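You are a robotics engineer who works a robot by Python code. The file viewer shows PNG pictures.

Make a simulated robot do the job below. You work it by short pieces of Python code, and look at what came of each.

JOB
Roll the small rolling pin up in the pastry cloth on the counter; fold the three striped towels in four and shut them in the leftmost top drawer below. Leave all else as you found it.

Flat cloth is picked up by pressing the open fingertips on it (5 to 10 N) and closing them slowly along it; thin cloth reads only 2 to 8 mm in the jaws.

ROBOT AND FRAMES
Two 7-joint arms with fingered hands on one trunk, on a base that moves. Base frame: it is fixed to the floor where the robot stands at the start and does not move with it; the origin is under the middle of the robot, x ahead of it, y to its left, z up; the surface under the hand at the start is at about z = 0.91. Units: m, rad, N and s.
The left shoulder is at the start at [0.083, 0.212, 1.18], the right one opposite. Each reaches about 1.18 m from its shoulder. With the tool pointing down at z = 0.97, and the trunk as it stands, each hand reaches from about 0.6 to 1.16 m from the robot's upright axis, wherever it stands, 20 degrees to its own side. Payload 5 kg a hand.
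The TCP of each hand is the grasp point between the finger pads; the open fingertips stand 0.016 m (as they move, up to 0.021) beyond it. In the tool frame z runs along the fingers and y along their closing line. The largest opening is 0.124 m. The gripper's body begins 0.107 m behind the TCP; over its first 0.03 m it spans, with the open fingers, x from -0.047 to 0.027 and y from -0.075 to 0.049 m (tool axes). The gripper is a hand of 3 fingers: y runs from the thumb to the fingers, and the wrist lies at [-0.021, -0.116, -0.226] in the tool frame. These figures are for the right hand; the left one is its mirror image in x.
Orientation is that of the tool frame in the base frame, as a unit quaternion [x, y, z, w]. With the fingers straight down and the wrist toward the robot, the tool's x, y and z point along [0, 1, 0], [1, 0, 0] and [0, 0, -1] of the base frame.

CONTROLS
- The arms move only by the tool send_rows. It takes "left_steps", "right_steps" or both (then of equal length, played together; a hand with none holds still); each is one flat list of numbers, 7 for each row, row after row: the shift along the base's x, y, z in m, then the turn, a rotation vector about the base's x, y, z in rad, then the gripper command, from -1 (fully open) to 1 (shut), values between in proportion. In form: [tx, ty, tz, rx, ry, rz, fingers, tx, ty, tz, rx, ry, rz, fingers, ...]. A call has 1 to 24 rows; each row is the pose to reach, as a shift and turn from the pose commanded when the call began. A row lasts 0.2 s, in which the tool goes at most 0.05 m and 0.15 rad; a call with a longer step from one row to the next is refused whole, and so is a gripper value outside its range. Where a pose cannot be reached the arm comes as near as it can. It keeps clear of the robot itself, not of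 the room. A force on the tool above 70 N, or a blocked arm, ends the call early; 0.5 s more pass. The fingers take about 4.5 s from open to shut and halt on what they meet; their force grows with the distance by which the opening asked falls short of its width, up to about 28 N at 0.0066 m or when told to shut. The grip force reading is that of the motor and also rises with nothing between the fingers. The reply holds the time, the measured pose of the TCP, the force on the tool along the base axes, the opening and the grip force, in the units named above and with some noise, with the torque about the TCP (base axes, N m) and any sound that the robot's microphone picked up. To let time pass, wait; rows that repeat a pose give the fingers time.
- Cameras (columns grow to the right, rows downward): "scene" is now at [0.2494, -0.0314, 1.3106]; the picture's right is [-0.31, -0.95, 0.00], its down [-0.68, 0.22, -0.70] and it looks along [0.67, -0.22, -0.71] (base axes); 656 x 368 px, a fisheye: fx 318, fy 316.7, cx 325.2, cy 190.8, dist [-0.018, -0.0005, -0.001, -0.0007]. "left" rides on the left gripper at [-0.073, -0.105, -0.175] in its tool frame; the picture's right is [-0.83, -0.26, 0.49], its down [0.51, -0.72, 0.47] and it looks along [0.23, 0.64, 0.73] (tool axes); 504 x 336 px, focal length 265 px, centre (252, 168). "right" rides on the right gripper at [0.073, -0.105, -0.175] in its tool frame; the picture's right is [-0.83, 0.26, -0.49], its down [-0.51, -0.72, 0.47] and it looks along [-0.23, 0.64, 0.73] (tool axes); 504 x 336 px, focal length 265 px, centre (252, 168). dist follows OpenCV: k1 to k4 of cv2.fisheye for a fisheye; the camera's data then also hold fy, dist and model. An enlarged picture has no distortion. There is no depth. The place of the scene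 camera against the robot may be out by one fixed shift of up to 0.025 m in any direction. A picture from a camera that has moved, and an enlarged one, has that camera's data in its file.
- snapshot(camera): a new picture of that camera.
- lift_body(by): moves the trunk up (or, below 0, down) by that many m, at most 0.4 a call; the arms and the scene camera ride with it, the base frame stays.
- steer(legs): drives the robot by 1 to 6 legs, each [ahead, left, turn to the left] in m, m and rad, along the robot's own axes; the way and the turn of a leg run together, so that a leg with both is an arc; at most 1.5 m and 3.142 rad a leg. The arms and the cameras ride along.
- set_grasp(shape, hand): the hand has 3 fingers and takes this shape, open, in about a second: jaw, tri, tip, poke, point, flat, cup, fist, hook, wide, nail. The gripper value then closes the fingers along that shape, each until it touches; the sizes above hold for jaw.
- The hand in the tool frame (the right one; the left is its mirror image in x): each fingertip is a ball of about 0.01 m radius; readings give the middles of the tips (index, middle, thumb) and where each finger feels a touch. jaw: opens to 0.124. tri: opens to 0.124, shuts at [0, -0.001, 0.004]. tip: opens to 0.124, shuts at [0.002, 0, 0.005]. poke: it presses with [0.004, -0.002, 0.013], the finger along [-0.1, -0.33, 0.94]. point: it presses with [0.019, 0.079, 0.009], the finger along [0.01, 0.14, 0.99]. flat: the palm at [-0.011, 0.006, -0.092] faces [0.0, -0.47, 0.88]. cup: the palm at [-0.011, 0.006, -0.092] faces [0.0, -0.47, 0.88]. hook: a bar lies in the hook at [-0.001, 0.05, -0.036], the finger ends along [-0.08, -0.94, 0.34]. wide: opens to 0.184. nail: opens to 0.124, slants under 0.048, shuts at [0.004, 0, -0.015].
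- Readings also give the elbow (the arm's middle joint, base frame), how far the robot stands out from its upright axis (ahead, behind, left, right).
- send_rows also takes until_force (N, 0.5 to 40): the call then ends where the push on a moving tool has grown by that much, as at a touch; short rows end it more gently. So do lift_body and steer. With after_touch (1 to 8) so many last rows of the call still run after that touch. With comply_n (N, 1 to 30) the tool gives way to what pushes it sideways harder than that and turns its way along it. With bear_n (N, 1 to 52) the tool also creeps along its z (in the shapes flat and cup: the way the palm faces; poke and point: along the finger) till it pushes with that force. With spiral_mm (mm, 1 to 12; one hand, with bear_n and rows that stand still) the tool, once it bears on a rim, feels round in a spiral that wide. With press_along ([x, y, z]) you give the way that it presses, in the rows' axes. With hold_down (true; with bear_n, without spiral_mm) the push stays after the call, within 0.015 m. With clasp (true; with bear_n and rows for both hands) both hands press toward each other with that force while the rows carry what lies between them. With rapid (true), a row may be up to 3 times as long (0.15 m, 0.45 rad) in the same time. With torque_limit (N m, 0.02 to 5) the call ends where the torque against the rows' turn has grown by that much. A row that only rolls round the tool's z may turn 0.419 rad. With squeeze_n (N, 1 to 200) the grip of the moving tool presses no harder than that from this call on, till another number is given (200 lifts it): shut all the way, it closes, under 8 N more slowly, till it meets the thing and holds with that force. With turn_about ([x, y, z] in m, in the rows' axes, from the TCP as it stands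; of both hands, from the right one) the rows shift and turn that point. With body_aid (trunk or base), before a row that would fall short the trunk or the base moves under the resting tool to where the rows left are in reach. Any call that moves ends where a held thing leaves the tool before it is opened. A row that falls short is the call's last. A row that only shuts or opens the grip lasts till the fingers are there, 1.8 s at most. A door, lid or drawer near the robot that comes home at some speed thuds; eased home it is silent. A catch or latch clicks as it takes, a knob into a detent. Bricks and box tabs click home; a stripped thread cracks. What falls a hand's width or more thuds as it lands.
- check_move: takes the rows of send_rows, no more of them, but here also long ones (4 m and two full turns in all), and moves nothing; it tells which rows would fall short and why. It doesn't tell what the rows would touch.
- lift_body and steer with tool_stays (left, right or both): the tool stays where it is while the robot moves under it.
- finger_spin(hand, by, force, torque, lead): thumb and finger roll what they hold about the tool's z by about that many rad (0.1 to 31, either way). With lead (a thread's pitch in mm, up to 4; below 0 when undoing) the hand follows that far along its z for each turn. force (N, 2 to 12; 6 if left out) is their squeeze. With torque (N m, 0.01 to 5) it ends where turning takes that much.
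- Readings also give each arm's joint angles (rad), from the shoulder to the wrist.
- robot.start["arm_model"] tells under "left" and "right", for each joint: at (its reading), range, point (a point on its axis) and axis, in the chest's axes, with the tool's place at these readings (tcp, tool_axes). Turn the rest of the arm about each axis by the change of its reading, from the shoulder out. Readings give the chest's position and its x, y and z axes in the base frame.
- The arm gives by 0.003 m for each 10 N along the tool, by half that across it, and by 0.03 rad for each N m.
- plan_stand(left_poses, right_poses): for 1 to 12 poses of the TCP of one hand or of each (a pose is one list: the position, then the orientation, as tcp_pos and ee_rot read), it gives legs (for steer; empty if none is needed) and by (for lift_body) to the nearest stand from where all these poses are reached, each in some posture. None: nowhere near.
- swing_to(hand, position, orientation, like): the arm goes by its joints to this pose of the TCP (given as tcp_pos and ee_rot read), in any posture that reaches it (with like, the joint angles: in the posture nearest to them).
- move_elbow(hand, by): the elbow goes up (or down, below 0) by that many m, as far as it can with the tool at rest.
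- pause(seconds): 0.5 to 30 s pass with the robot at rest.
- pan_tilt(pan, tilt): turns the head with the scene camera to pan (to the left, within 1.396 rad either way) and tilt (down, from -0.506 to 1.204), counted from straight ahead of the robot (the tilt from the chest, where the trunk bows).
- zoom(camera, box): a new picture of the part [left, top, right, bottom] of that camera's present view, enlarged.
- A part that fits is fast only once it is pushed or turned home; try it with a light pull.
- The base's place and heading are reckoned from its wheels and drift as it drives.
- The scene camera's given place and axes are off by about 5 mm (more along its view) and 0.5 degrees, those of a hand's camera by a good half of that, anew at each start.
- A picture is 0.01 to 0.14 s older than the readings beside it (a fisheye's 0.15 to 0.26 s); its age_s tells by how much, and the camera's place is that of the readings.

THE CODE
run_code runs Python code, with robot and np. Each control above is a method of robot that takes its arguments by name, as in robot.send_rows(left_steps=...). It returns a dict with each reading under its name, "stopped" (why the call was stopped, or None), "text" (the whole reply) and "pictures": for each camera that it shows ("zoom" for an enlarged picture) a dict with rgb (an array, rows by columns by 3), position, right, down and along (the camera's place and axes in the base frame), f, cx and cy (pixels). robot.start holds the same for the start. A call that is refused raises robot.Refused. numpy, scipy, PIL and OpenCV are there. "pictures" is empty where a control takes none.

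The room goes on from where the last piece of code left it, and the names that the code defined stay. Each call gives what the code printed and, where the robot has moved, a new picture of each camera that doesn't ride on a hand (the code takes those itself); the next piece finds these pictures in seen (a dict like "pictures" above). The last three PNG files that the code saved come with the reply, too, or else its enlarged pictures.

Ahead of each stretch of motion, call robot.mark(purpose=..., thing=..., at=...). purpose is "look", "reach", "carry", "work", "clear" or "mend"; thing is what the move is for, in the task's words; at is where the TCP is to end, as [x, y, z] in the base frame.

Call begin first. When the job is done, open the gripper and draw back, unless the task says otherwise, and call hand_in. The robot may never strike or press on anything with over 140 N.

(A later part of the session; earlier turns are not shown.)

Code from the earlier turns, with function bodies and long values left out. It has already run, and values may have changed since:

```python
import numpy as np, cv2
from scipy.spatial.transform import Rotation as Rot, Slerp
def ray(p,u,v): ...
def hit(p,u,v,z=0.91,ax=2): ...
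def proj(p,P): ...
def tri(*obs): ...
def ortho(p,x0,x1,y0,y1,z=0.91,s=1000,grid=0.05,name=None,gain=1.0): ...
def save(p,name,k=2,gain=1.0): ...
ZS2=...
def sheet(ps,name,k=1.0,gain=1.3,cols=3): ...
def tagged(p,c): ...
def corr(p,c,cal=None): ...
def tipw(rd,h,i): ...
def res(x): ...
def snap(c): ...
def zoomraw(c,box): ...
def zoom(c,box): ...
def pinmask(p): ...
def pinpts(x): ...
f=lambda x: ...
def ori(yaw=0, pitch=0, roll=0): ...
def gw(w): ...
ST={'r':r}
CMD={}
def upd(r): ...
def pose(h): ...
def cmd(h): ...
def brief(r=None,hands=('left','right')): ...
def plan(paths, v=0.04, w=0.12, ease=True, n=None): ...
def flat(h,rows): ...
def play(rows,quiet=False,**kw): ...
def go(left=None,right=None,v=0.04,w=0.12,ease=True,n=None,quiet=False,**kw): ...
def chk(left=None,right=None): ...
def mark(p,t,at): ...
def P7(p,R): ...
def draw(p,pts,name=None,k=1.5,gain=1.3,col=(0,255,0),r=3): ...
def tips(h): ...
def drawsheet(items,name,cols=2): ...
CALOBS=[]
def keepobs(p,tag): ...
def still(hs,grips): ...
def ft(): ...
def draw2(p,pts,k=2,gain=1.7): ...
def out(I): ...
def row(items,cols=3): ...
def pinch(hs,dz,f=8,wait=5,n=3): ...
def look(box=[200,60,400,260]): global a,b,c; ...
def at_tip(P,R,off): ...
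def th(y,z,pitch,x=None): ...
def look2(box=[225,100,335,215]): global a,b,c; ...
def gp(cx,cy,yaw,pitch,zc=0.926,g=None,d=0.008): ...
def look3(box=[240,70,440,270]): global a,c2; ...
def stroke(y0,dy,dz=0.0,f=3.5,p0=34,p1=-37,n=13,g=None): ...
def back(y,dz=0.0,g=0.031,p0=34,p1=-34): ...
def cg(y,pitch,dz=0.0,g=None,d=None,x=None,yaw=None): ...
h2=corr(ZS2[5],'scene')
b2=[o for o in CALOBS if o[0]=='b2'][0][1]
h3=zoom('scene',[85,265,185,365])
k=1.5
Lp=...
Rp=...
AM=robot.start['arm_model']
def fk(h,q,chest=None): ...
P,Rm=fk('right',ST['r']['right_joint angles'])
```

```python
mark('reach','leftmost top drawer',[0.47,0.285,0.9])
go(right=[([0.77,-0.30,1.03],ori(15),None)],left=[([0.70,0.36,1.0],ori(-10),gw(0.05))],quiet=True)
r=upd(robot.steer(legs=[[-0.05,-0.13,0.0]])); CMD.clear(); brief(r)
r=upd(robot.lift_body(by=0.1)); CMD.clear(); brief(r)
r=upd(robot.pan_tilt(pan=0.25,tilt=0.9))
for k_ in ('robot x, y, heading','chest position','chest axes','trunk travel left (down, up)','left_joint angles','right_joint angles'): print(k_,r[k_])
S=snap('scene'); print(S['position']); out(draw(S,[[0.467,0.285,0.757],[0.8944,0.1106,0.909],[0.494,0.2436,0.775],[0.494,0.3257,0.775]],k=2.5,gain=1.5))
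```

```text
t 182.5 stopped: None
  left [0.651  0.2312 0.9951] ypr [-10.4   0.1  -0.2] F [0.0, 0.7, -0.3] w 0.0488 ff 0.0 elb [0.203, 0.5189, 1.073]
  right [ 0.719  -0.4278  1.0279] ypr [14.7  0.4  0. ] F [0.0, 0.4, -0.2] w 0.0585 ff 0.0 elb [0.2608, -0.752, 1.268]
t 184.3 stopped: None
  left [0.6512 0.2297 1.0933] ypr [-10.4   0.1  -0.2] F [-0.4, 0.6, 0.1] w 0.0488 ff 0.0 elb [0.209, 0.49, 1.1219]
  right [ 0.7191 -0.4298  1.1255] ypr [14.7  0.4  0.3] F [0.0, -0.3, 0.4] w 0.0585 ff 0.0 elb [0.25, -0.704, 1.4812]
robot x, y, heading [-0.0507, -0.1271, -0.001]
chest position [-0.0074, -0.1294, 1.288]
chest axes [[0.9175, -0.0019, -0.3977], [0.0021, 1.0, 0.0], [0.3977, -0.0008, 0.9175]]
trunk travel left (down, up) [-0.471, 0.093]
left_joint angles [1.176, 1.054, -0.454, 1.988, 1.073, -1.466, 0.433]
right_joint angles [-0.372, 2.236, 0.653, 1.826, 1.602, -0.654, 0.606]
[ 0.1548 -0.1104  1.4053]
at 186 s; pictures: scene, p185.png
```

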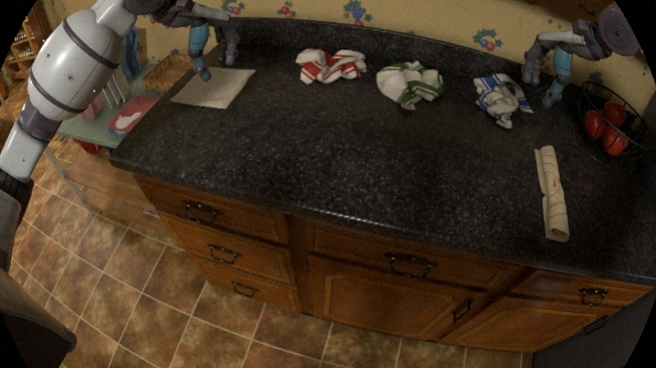

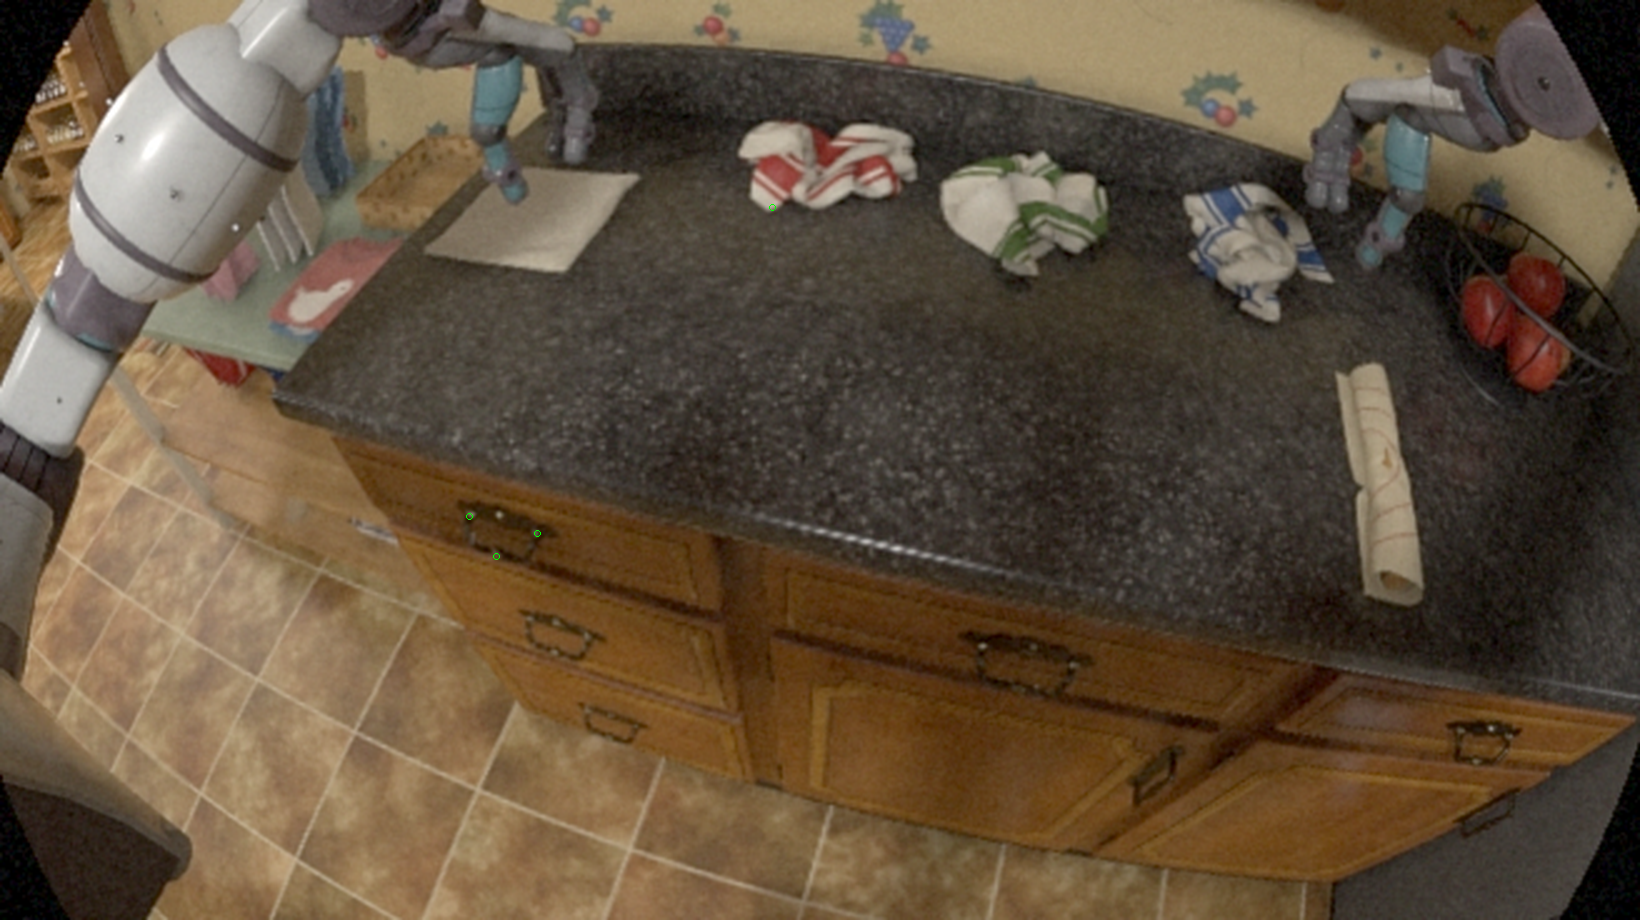

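```python
RH=ori(-1.7,50); BAR=np.array([0.467,0.285,0.757])
gH=BAR-RH.apply([0.003,0,-0.003]); preH=gH-RH.apply([0,0,0.05])
pull=np.array([-0.9996,0.030,0])
wp=[([0.52,0.28,1.03],ori(-5,15),gw(0.04)),([0.42,0.287,0.90],ori(-2,38),gw(0.03)),(preH,RH,gw(0.028))]
chk(left=wp+[(gH,RH,None)]+[(gH+pull*d,RH,None) for d in (0.1,0.2,0.25,0.3,0.33)])
```

```text
every row is in reach
left fingertips at the last pose, as now bent (base frame): [[0.165, 0.284, 0.778], [0.166, 0.308, 0.778], [0.119, 0.293, 0.726]]
at 186 s; pictures: scene
```

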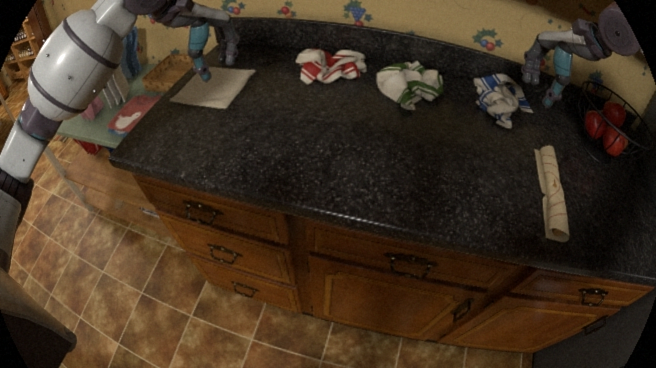

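```python
mark('reach','leftmost top drawer',gH)
go(left=wp)
c=zoom('left',[170,130,400,336]); a=zoom('scene',[140,150,260,270])
bar=[BAR+[0,d,0] for d in (-0.025,0,0.025)]
row([draw(c,bar+tips('left'),k=1.9,gain=1.6),draw(a,bar+tips('left'),k=1.4,gain=1.6)],2)
```

```text
t 189.8 stopped: None
  left [0.4314 0.284  0.7875] ypr [-1.6 49.8 -0.1] F [0.0, 0.6, -0.3] w 0.0283 ff 0.1 elb [0.0541, 0.552, 1.1931]
   > left joints allow a turn about the tool's z of: [1.571, -1.222]
at 190 s; pictures: scene, p186.png
```

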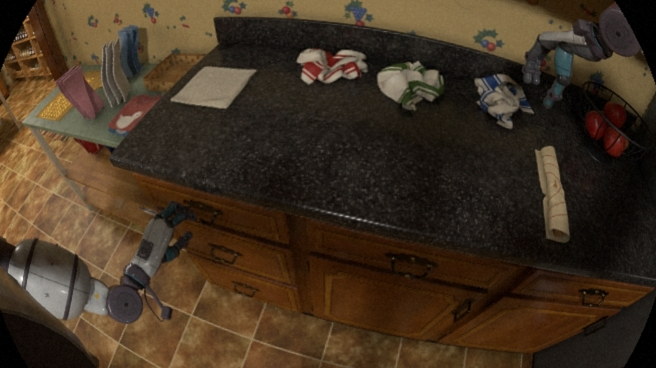

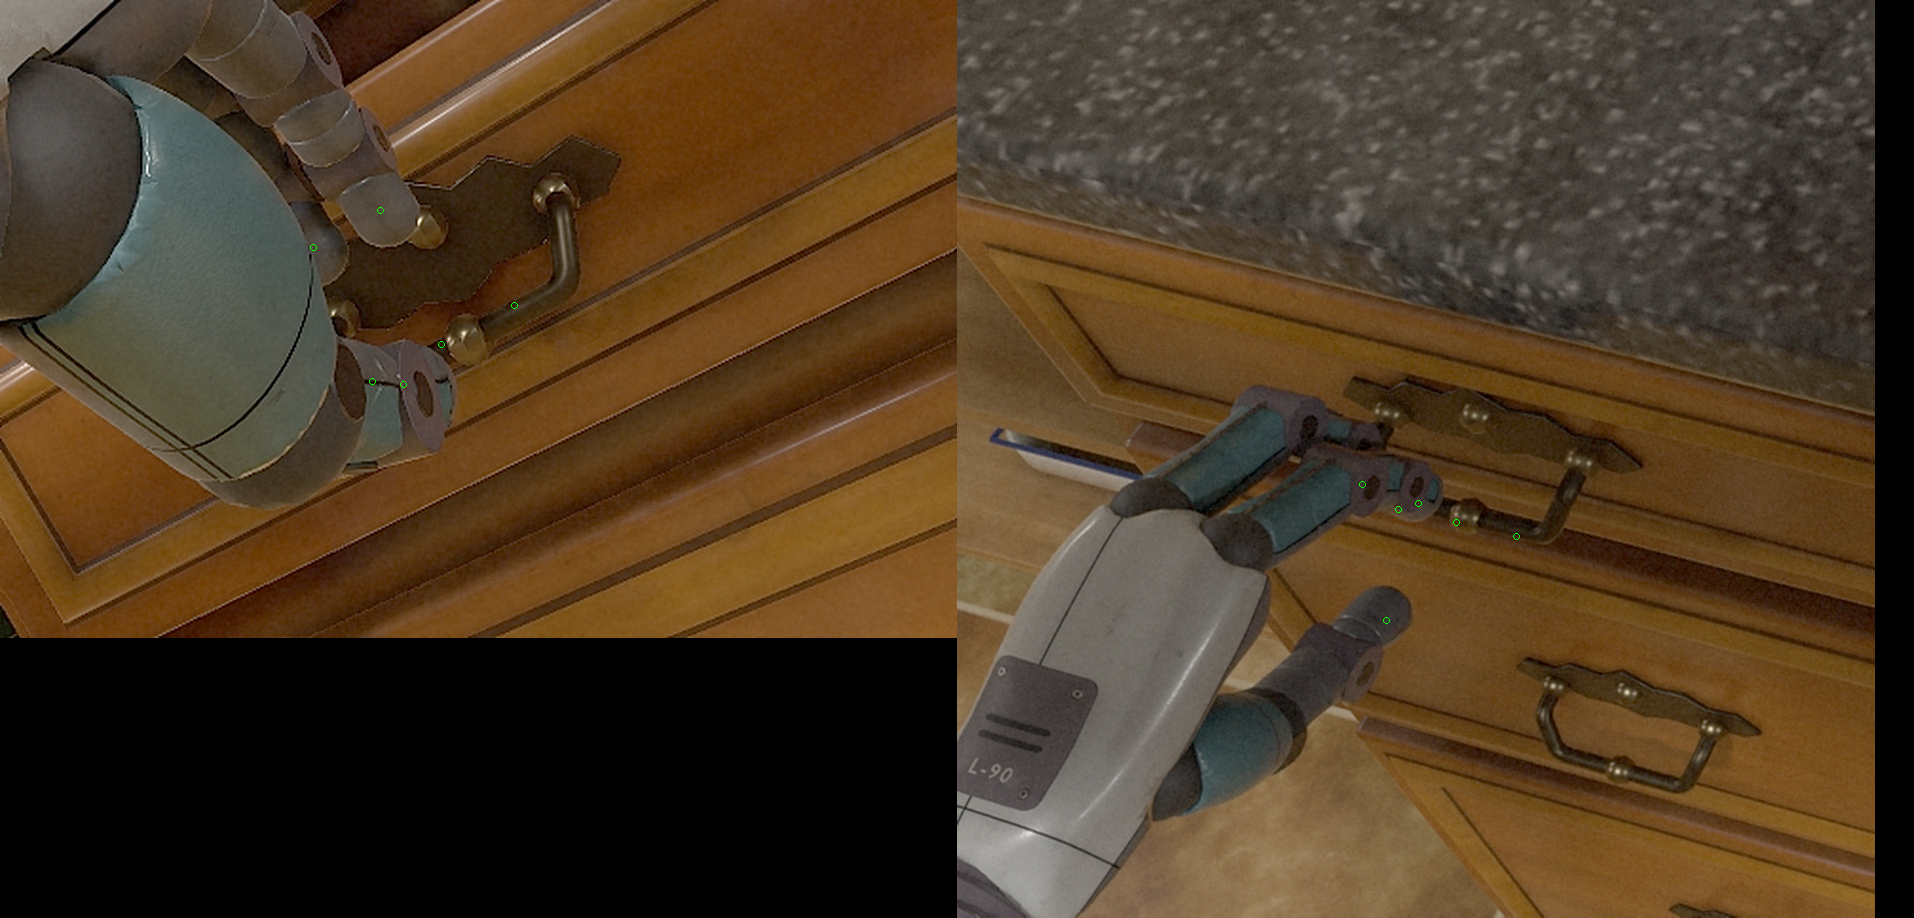

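```python
def T2(o1,o2): X,res=tri(o1,o2); print(X,res); return X
bead=T2((c,466/1.9,342/1.9),(a,(1466-957)/1.4,516/1.4)); stud=T2((c,424/1.9,227/1.9),(a,(1475-957)/1.4,416/1.4)); rt=T2((c,556/1.9,194/1.9),(a,(1580-957)/1.4,460/1.4))
ti=T2((c,380/1.9,210/1.9),(a,(1420-957)/1.4,497/1.4)); print(tips('left'))
```

```text
[0.4716 0.2818 0.7539] [0.0026 0.0026]
[0.4973 0.2802 0.7872] [0.0024 0.0024]
[0.4938 0.2374 0.7764] [0.0032 0.0032]
[0.4518 0.2758 0.802 ] [0.0001 0.0001]
[array([0.4492, 0.275 , 0.8022]), array([0.4514, 0.2984, 0.8025]), array([0.4181, 0.2844, 0.7655])]
at 190 s; pictures: none, as the robot has not moved
```

```python
BAR=np.array([0.4715,0.280,0.7525]); gH=BAR-RH.apply([0.003,0.001,-0.001])
go(left=[(gH-RH.apply([0,0,0.022]),RH,gw(0.022))],v=0.015,quiet=True)
go(left=[(gH,RH,None)],v=0.006,ease=False,until_force=4)
go(left=[(None,None,1.0)],n=2); ft()
c=zoom('left',[170,130,400,336]); a=zoom('scene',[140,150,260,270])
row([draw(c,[],k=1.9,gain=1.6),draw(a,[],k=1.4,gain=1.6)],2)
```

```text
t 193.2 stopped: stopped in row 4 (left hand): the force on the tool changed by as much as was asked; the commanded pose now lies on the row's line, as far along as the tool got
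  left [0.4699 0.2786 0.753 ] ypr [-1.5 49.9 -0.1] F [-1.5, 1.0, -0.5] w 0.0213 ff 0.0 elb [0.0799, 0.541, 1.1581]
   > left_touch: [-, [0.0126, 0.0427, 0.0009], -]
   > left joints allow a turn about the tool's z of: [1.571, -3.665]
   > stopped in row 4 (left hand): the force on the tool changed by as much as was asked; the commanded pose now lies on the row's line, as far along as the tool got
t 194.7 stopped: None
  left [0.4718 0.2796 0.7493] ypr [-1.5 49.6 -0.1] F [4.1, 1.5, -3.2] w 0.0067 ff 27.8 elb [0.0808, 0.5401, 1.156]
   > left_touch: [[-0.0105, 0.0062, -0.0038], [0.0147, 0.005, -0.0041], [-0.0019, -0.0005, -0.0051]]
   > left joints allow a turn about the tool's z of: [1.571, -3.665]
left [[-0.0091, 0.0075, 0.0038], [0.0149, 0.0098, 0.0031], [-0.0025, -0.0056, 0.0005]]
right [[0.01, 0.0388, 0.0044], [-0.0157, 0.0406, 0.0052], [0.0001, -0.0403, 0.0041]]
at 195 s; pictures: scene, p187.png
```

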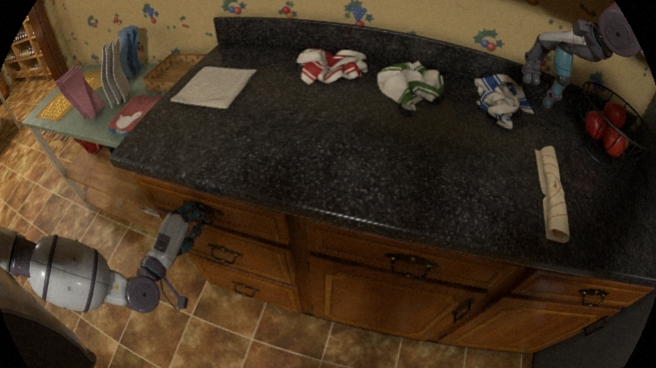

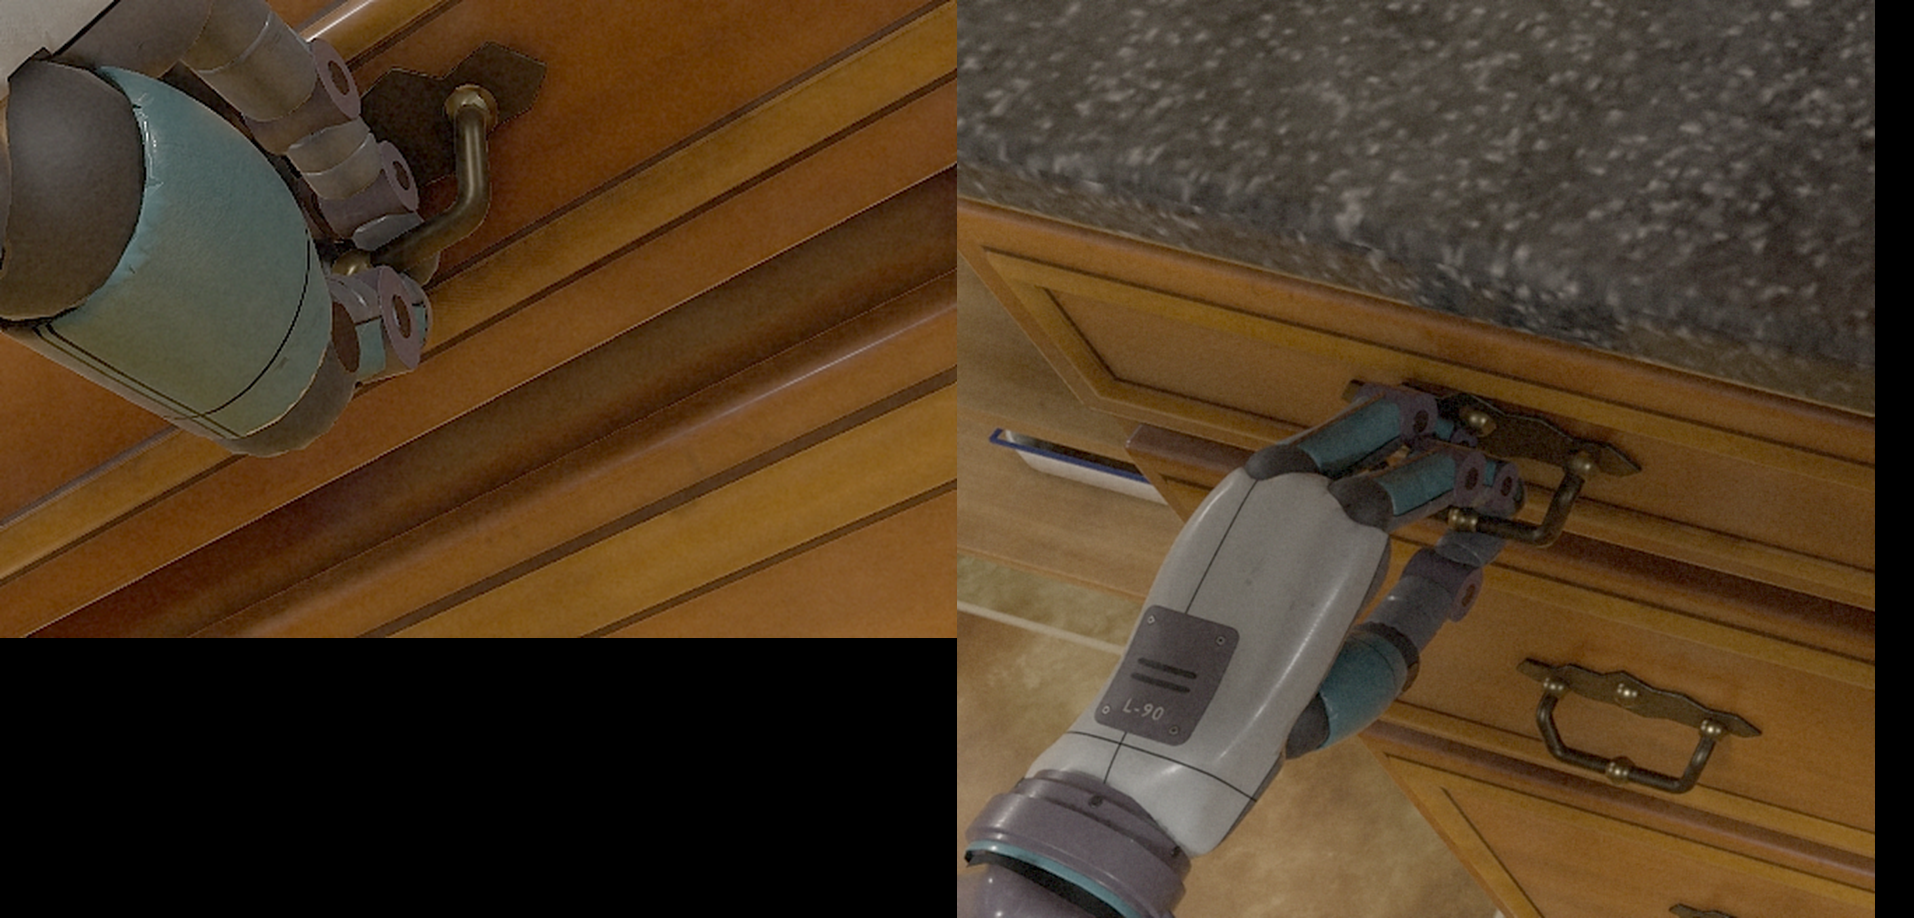

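```python
p,R=pose('left'); CMD.pop('left',None); gH0=p.copy()
mark('work','leftmost top drawer',p+pull*0.29)
go(left=[(p+pull*0.20,R,1.0)],v=0.016,comply_n=8); ft()
a=zoom('scene',[70,130,300,360]); out(draw(a,[],k=1.5,gain=1.6))
```

```text
t 198.1 stopped: None
  left [0.2713 0.2843 0.7485] ypr [-1.3 49.6 -0.2] F [3.5, -1.9, -4.3] w 0.0029 ff 27.9 elb [0.029, 0.5508, 1.1801]
   > left_touch: [[-0.0095, 0.0045, -0.0037], [0.0151, 0.0044, -0.0045], [-0.0022, -0.001, -0.0065]]
   > left joints allow a turn about the tool's z of: [3.316, -0.873]
left [[-0.0098, 0.0064, 0.0029], [0.0154, 0.0067, 0.0025], [-0.0014, -0.0061, 0.0002]]
right [[0.01, 0.0388, 0.0044], [-0.0157, 0.0406, 0.0052], [0.0001, -0.0403, 0.0041]]
at 198 s; pictures: scene, p188.png
```

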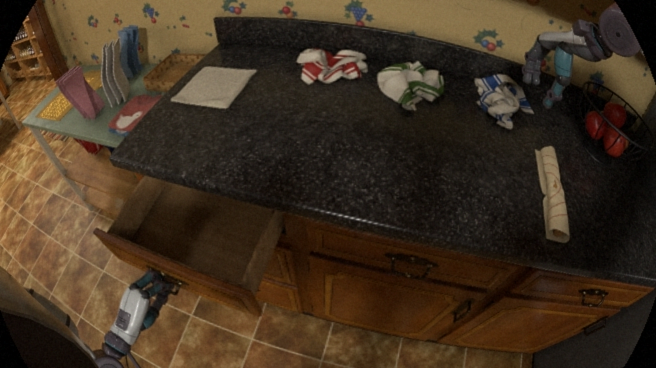

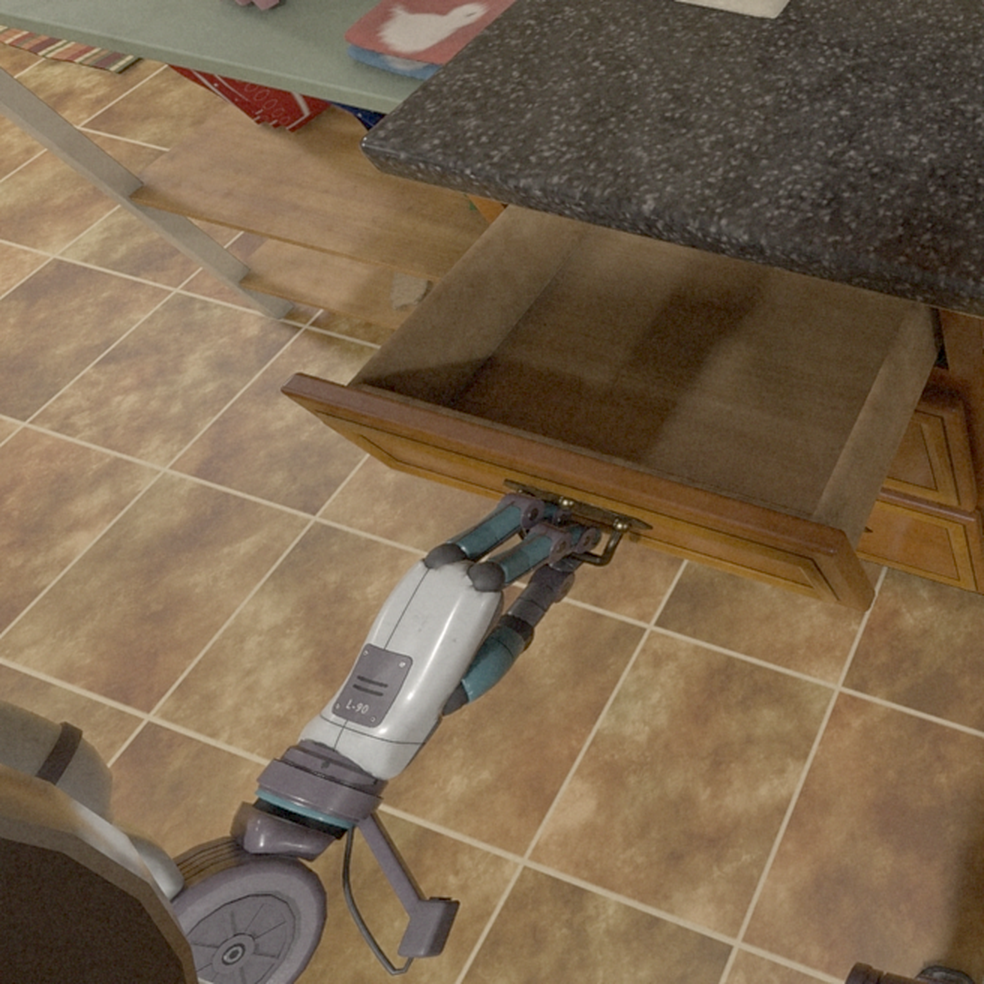

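```python
p,R=pose('left'); pull=np.array([-0.9996,0.027,0])
mark('work','leftmost top drawer',p+pull*0.13)
r=go(left=[(p+pull*0.13,R,1.0)],v=0.012,ease=False,until_force=8); ft()
a=zoom('scene',[60,130,300,368]); out(draw(a,[],k=1.5,gain=1.6)); DR=a
```

```text
t 203.7 stopped: None
  left [0.1422 0.2873 0.7486] ypr [-1.6 49.6  0.1] F [3.8, -4.0, -8.7] w 0.0011 ff 28.2 elb [0.006, 0.5478, 1.166]
   > left_touch: [[-0.0077, 0.0036, -0.004], [0.0156, 0.0042, -0.0035], [-0.0015, -0.0018, -0.0048]]
   > left joints allow a turn about the tool's z of: [2.094, -0.698]
left [[-0.008, 0.0077, 0.0037], [0.0154, 0.0067, 0.0025], [-0.0013, -0.0068, 0.0026]]
right [[0.01, 0.0388, 0.0044], [-0.0157, 0.0406, 0.0052], [0.0001, -0.0403, 0.0041]]
at 204 s; pictures: scene, p189.png
```

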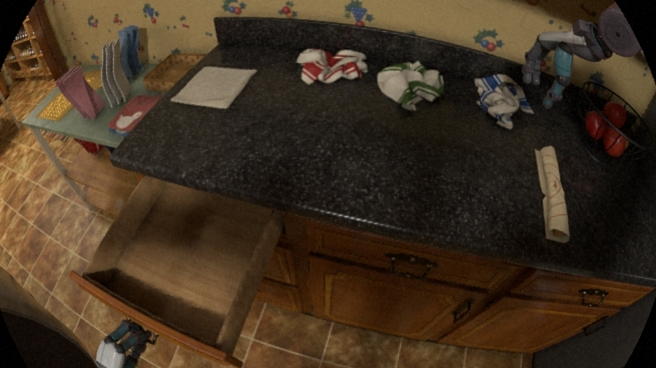

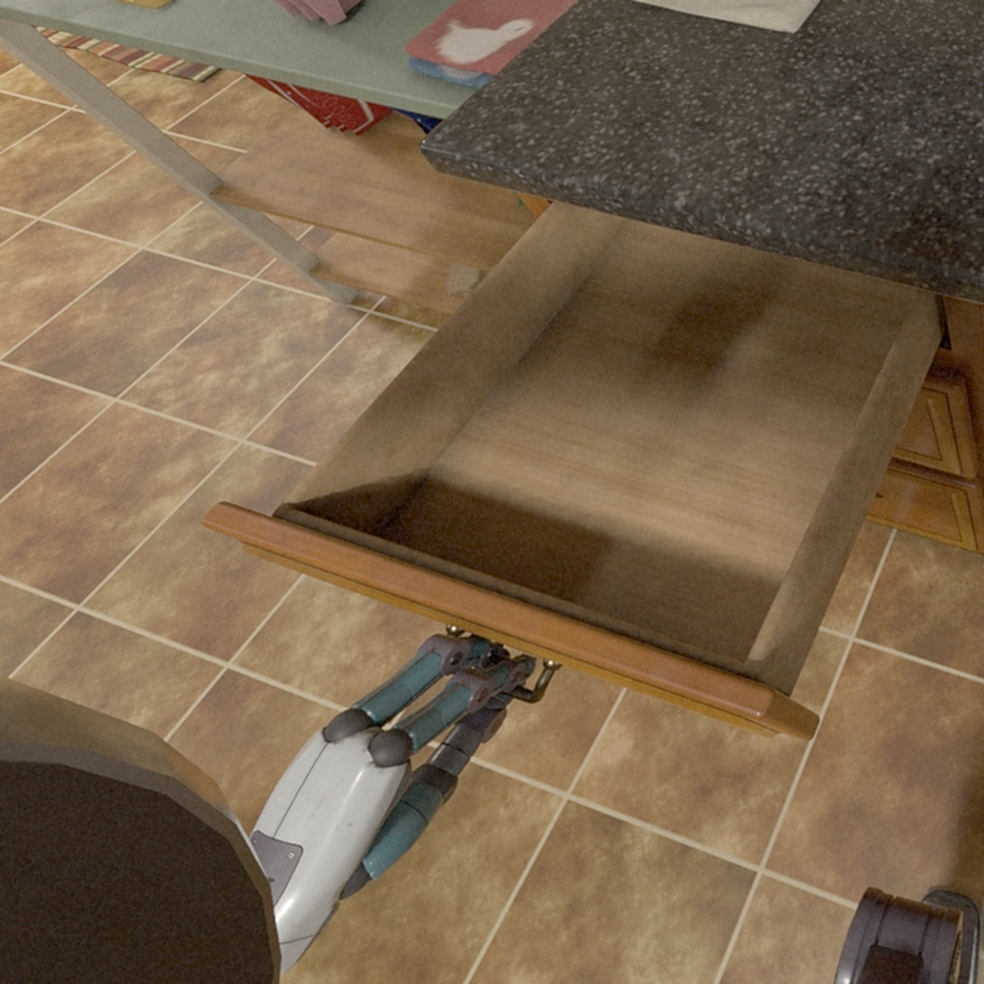

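```python
p,R=pose('left')
wp=[(p-R.apply([0,0,0.05]),R,gw(0.03)),([0.115,0.30,0.90],ori(0,55),None),([0.25,0.31,1.0],ori(0,45),None),([0.55,0.24,1.05],ori(-5,15),gw(0.04)),([0.82,0.17,1.04],ori(-10,0),gw(0.04))]
c1=chk(left=wp)
if 'every row is in reach' in c1['text']:
    mark('clear','leftmost top drawer',wp[0][0])
    go(left=[(p+[0,0,0.001],R,gw(0.024))],n=1,quiet=True)
    go(left=wp[:1],v=0.02,quiet=True)
    mark('reach','red striped towel',[0.90,0.12,0.925])
    go(left=wp[1:])
    upd(robot.pan_tilt(pan=0.0,tilt=0.65))
    c=zoom('left',[230,40,470,250]); a=zoom('scene',[195,70,305,180])
    row([draw(c,[],k=1.9,gain=1.3),draw(a,[],k=1.4,gain=1.4)],2)
```

```text
left hand would fall short: row 3, 4, 5 (row 3: joint 4 at its end (1 is at the shoulder); short by 0.058 m and 0.07 rad; another posture of the arm reaches the last pose; with body_aid the robot looks for a place from which the rows are in reach)
left fingertips at the last pose, as now bent (base frame): [[0.824, 0.16, 1.041], [0.827, 0.183, 1.042], [0.811, 0.17, 1.043]]
at 204 s; pictures: scene
```

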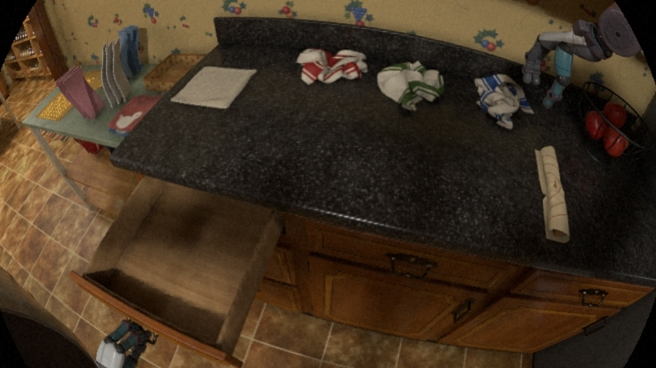

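```python
wp=[(p-R.apply([0,0,0.05]),R,gw(0.03)),([0.12,0.34,0.895],ori(0,60),None),([0.28,0.41,0.95],ori(-3,55),None),([0.53,0.35,1.01],ori(-6,35),gw(0.04)),([0.82,0.17,1.04],ori(-10,0),gw(0.04))]
c1=chk(left=wp)
if 'every row is in reach' in c1['text']:
    mark('clear','leftmost top drawer',wp[0][0])
    go(left=[(p+[0,0,0.001],R,gw(0.024))],n=1,quiet=True)
    go(left=wp[:1],v=0.02,quiet=True)
    mark('reach','red striped towel',[0.90,0.12,0.925])
    go(left=wp[1:])
    upd(robot.pan_tilt(pan=0.0,tilt=0.65))
    c=zoom('left',[230,40,470,250]); a=zoom('scene',[195,70,305,180])
    row([draw(c,[],k=1.9,gain=1.3),draw(a,[],k=1.4,gain=1.4)],2); print(ST['r']['left_joint angles'])
```

```text
every row is in reach
left fingertips at the last pose, as now bent (base frame): [[0.824, 0.16, 1.041], [0.827, 0.183, 1.042], [0.811, 0.17, 1.043]]
t 213.4 stopped: None
  left [0.819  0.1692 1.0398] ypr [-9.8  0.  -0.2] F [-0.1, 0.2, 0.1] w 0.0401 ff 0.1 elb [0.351, 0.353, 1.483]
   > left joints allow a turn about the tool's z of: [1.571, -1.571]
[-0.548, 2.501, 0.506, 1.541, 1.749, -0.415, 0.623]
at 215 s; pictures: scene, p190.png
```

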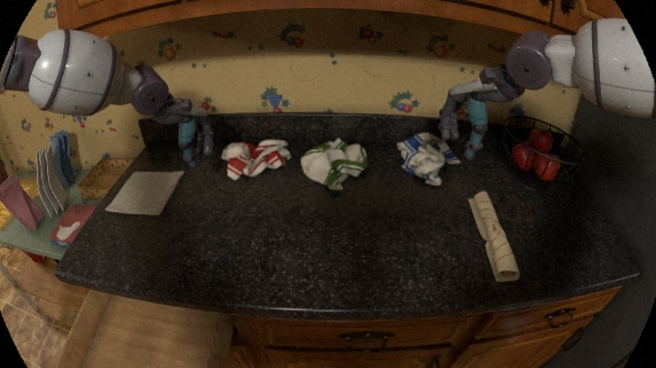

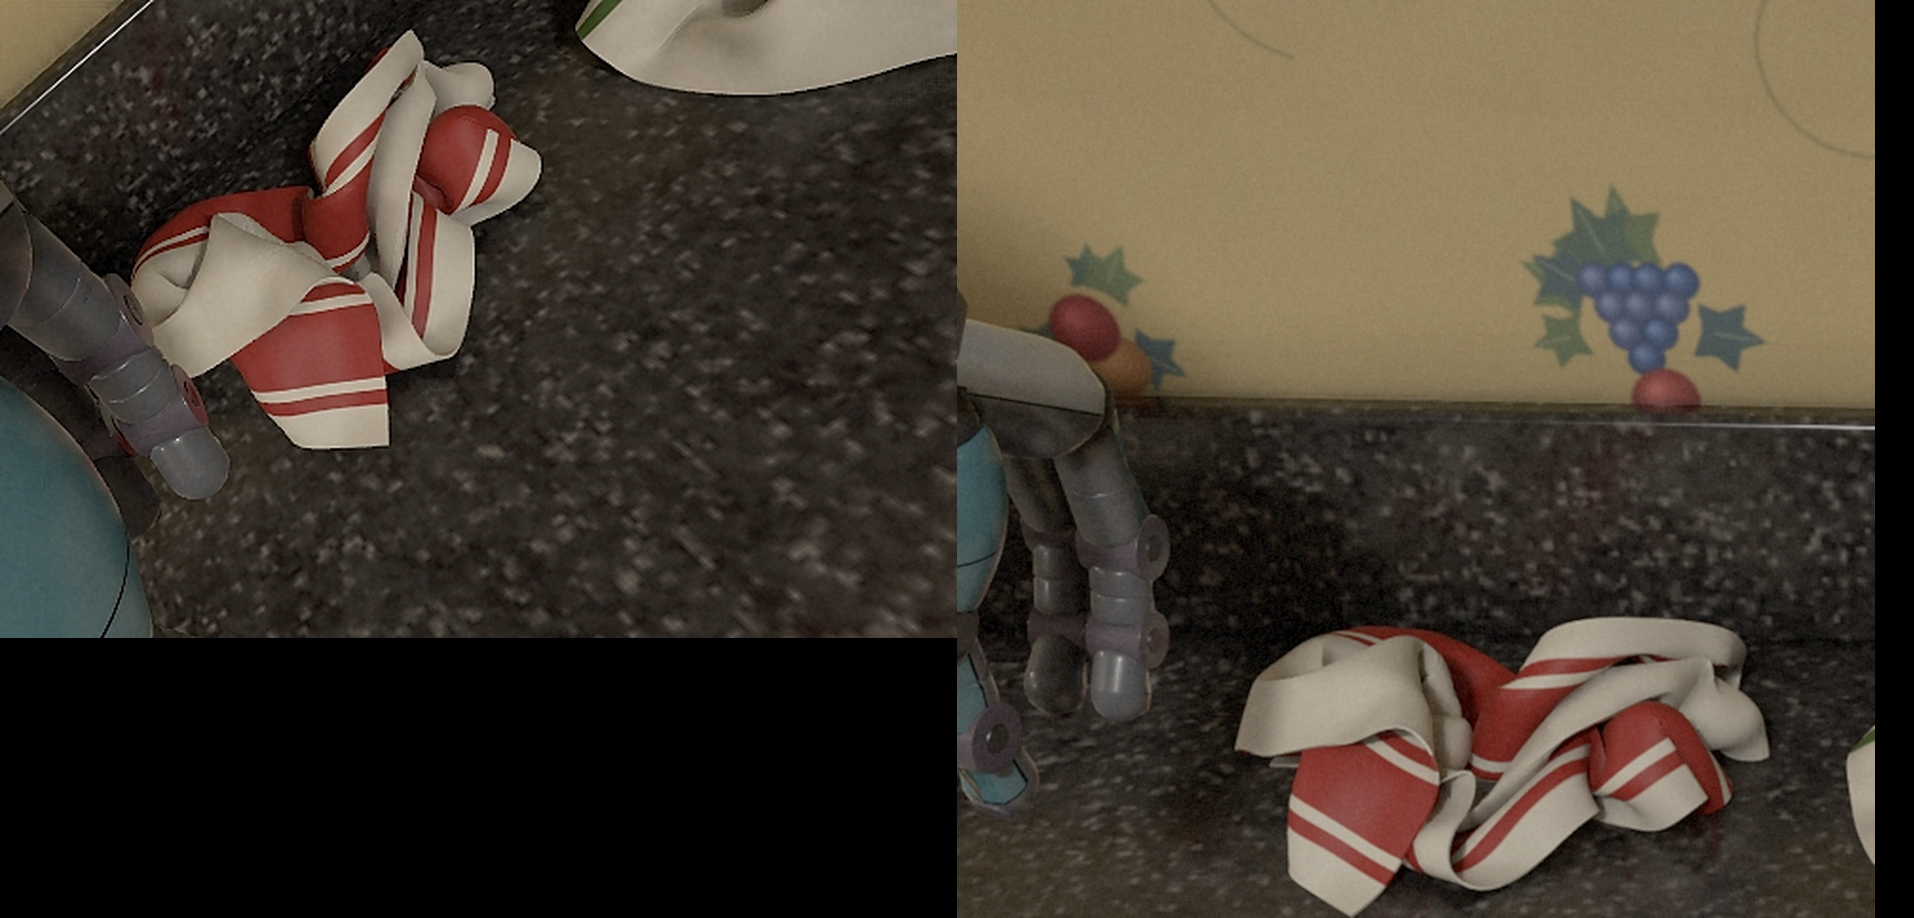

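```python
def TT(u1,v1,u2,v2,k1=1.9,k2=1.4,off=957): return T2((c,u1/k1,v1/k1),(a,(u2-off)/k2,v2/k2))
for q in [(388,446,1352,916),(302,447,1290,872),(386,377,1400,853),(375,303,1439,787),(256,397,1290,797),(215,212,1420,637)]: TT(*q)
print(TT(195,468,1122,688),tips('left')[0])
print(hit(c,388/1.9,446/1.9,0.911))
```

```text
[0.8866 0.1056 0.9151] [0.0008 0.0008]
[0.9109 0.1345 0.9183] [0.0012 0.0012]
[0.9032 0.0882 0.9323] [0.0012 0.0012]
[0.9224 0.0736 0.9505] [0.0002 0.0002]
[0.9341 0.1365 0.9375] [0.0014 0.0014]
[1.0246 0.099  0.9587] [0. 0.]
[0.8448 0.1534 1.0384] [0.002 0.002]
[0.8448 0.1534 1.0384] [0.8469 0.1556 1.0346]
[0.8885 0.1061 0.911 ]
at 215 s; pictures: none, as the robot has not moved
```

```python
pL=np.array([0.917,0.104,0.940]); RL=ori(0,6)
mark('reach','red striped towel',pL)
go(left=[(pL+[-0.01,0.005,0.04],RL,gw(0.032)),(pL,RL,gw(0.032))],v=0.03)
c=zoom('left',[180,120,400,320]); out(draw(c,tips('left'),k=2))
```

```text
t 216.5 stopped: None
  left [0.9169 0.1044 0.9395] ypr [ 0.2  5.9 -0.3] F [-0.1, 0.6, 1.0] w 0.0333 ff 0.1 elb [0.424, 0.3199, 1.334]
   > left joints allow a turn about the tool's z of: [0.175, -0.349]
at 217 s; pictures: scene, p191.png
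```

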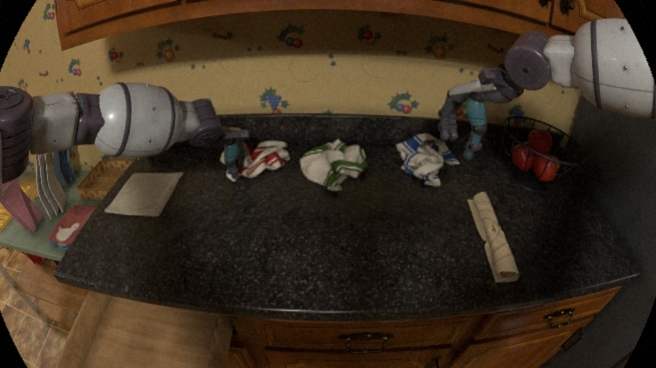

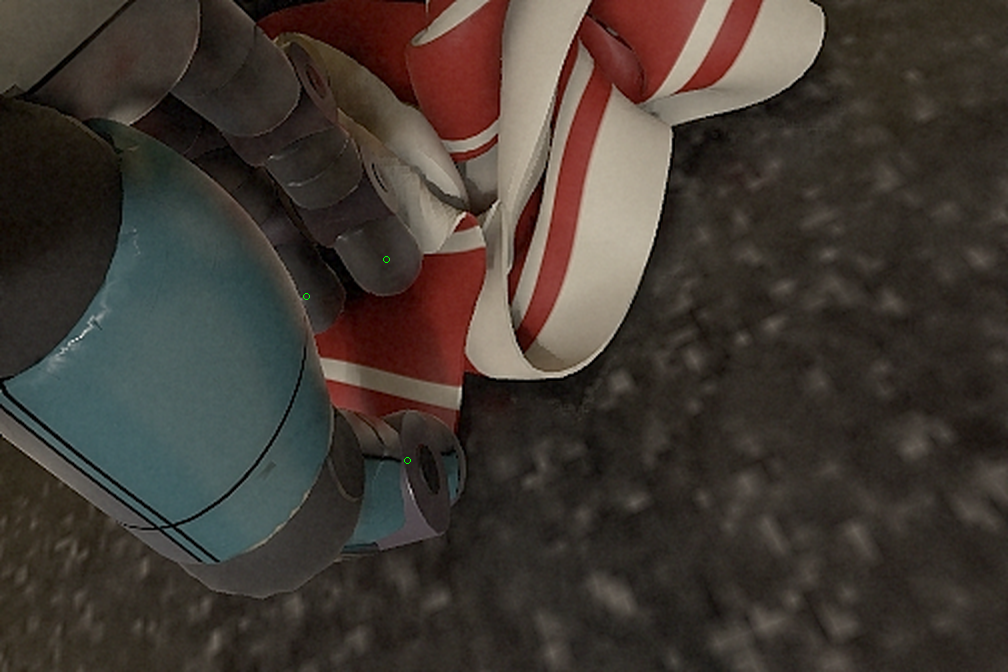

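```python
a=snap('scene'); l=snap('left'); r_=snap('right')
print(a.keys())
from PIL import Image
Image.fromarray(a['rgb']).resize((1312,736)).save('s_a1.png')
Image.fromarray(l['rgb']).resize((1008,672)).save('s_l1.png')
Image.fromarray(r_['rgb']).resize((1008,672)).save('s_r1.png')
```

```text
dict_keys(['position', 'right', 'down', 'along', 'f', 'cx', 'cy', 'fy', 'dist', 'model', 'age_s', 'rgb', 'cam'])
at 217 s; pictures: s_a1.png, s_l1.png, s_r1.png
```

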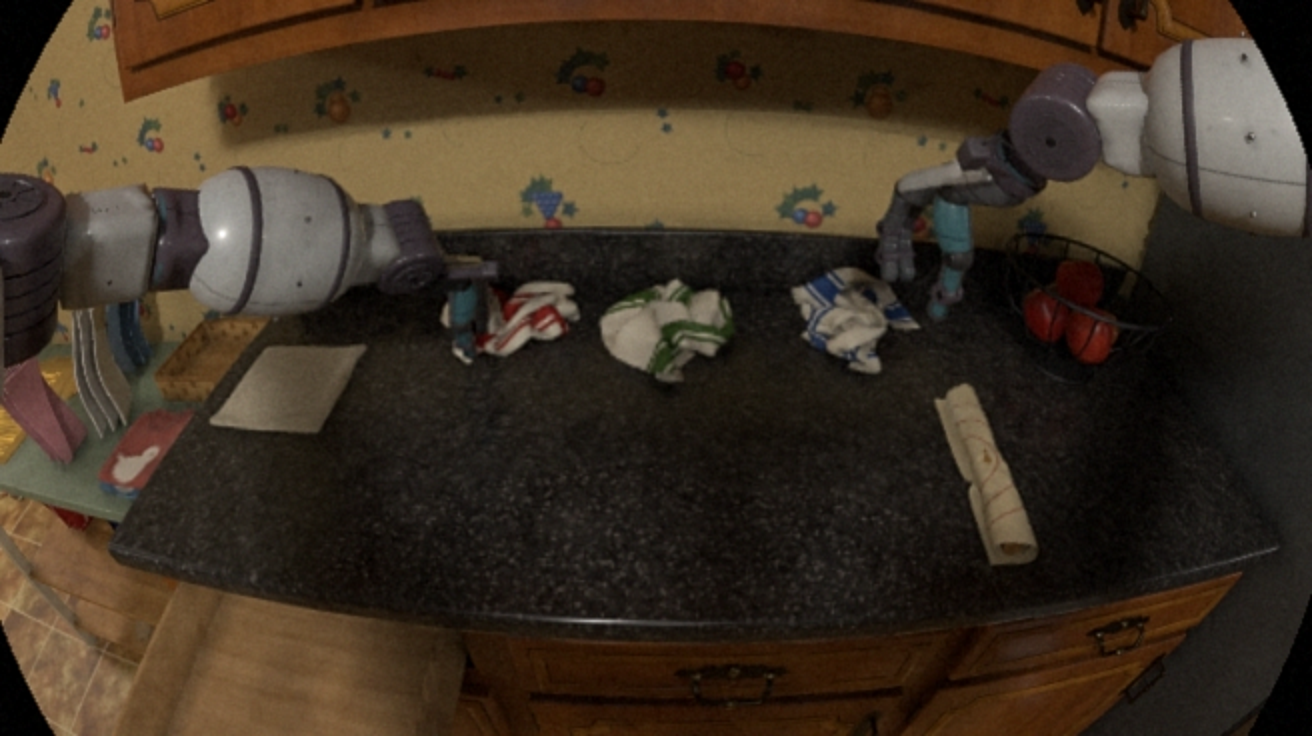

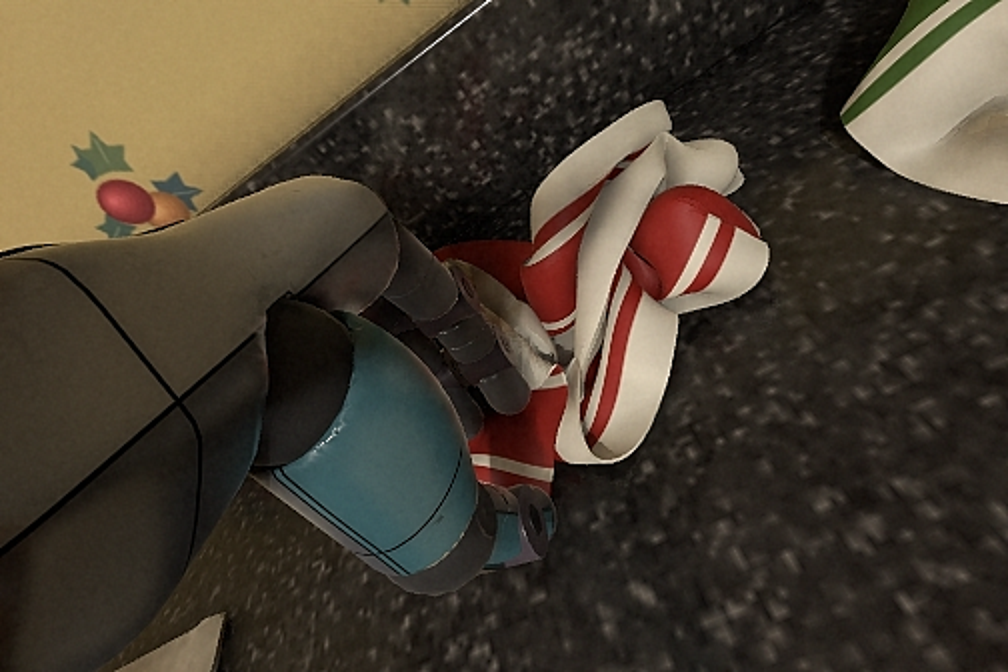

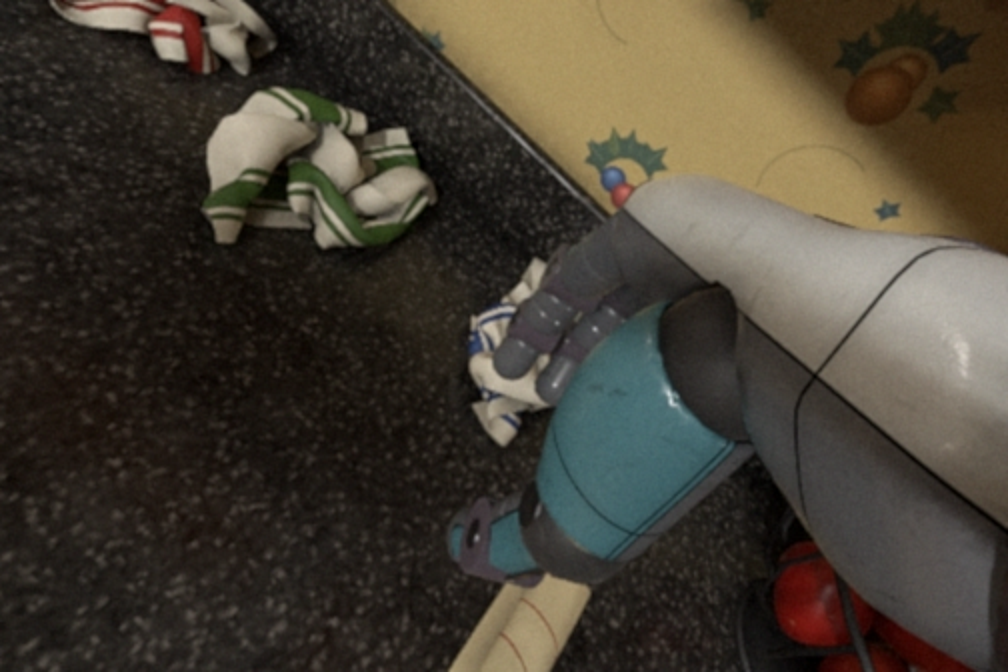

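```python
mark('work','red striped towel: pinch its corner',[0.917,0.104,0.93])
r=pinch(['left'],0.008)
ft()
l=snap('left'); out(draw(l,[],k=1.8))
```

```text
t 220.6 stopped: None
  left [0.9175 0.1043 0.9319] ypr [ 0.2  6.1 -0.4] F [-0.3, 1.9, 7.0] w 0.0 ff 28.4 elb [0.426, 0.3179, 1.329]
   > left_touch: [-, -, [-0.0061, -0.0152, 0.0169]]
   > left joints allow a turn about the tool's z of: [0.175, -0.349]
left [[-0.0114, 0.0067, 0.0059], [0.0163, -0.0014, 0.0032], [-0.0017, -0.0088, 0.0046]]
right [[0.01, 0.0388, 0.0044], [-0.0157, 0.0406, 0.0052], [0.0001, -0.0403, 0.0041]]
at 221 s; pictures: scene, p192.png
```

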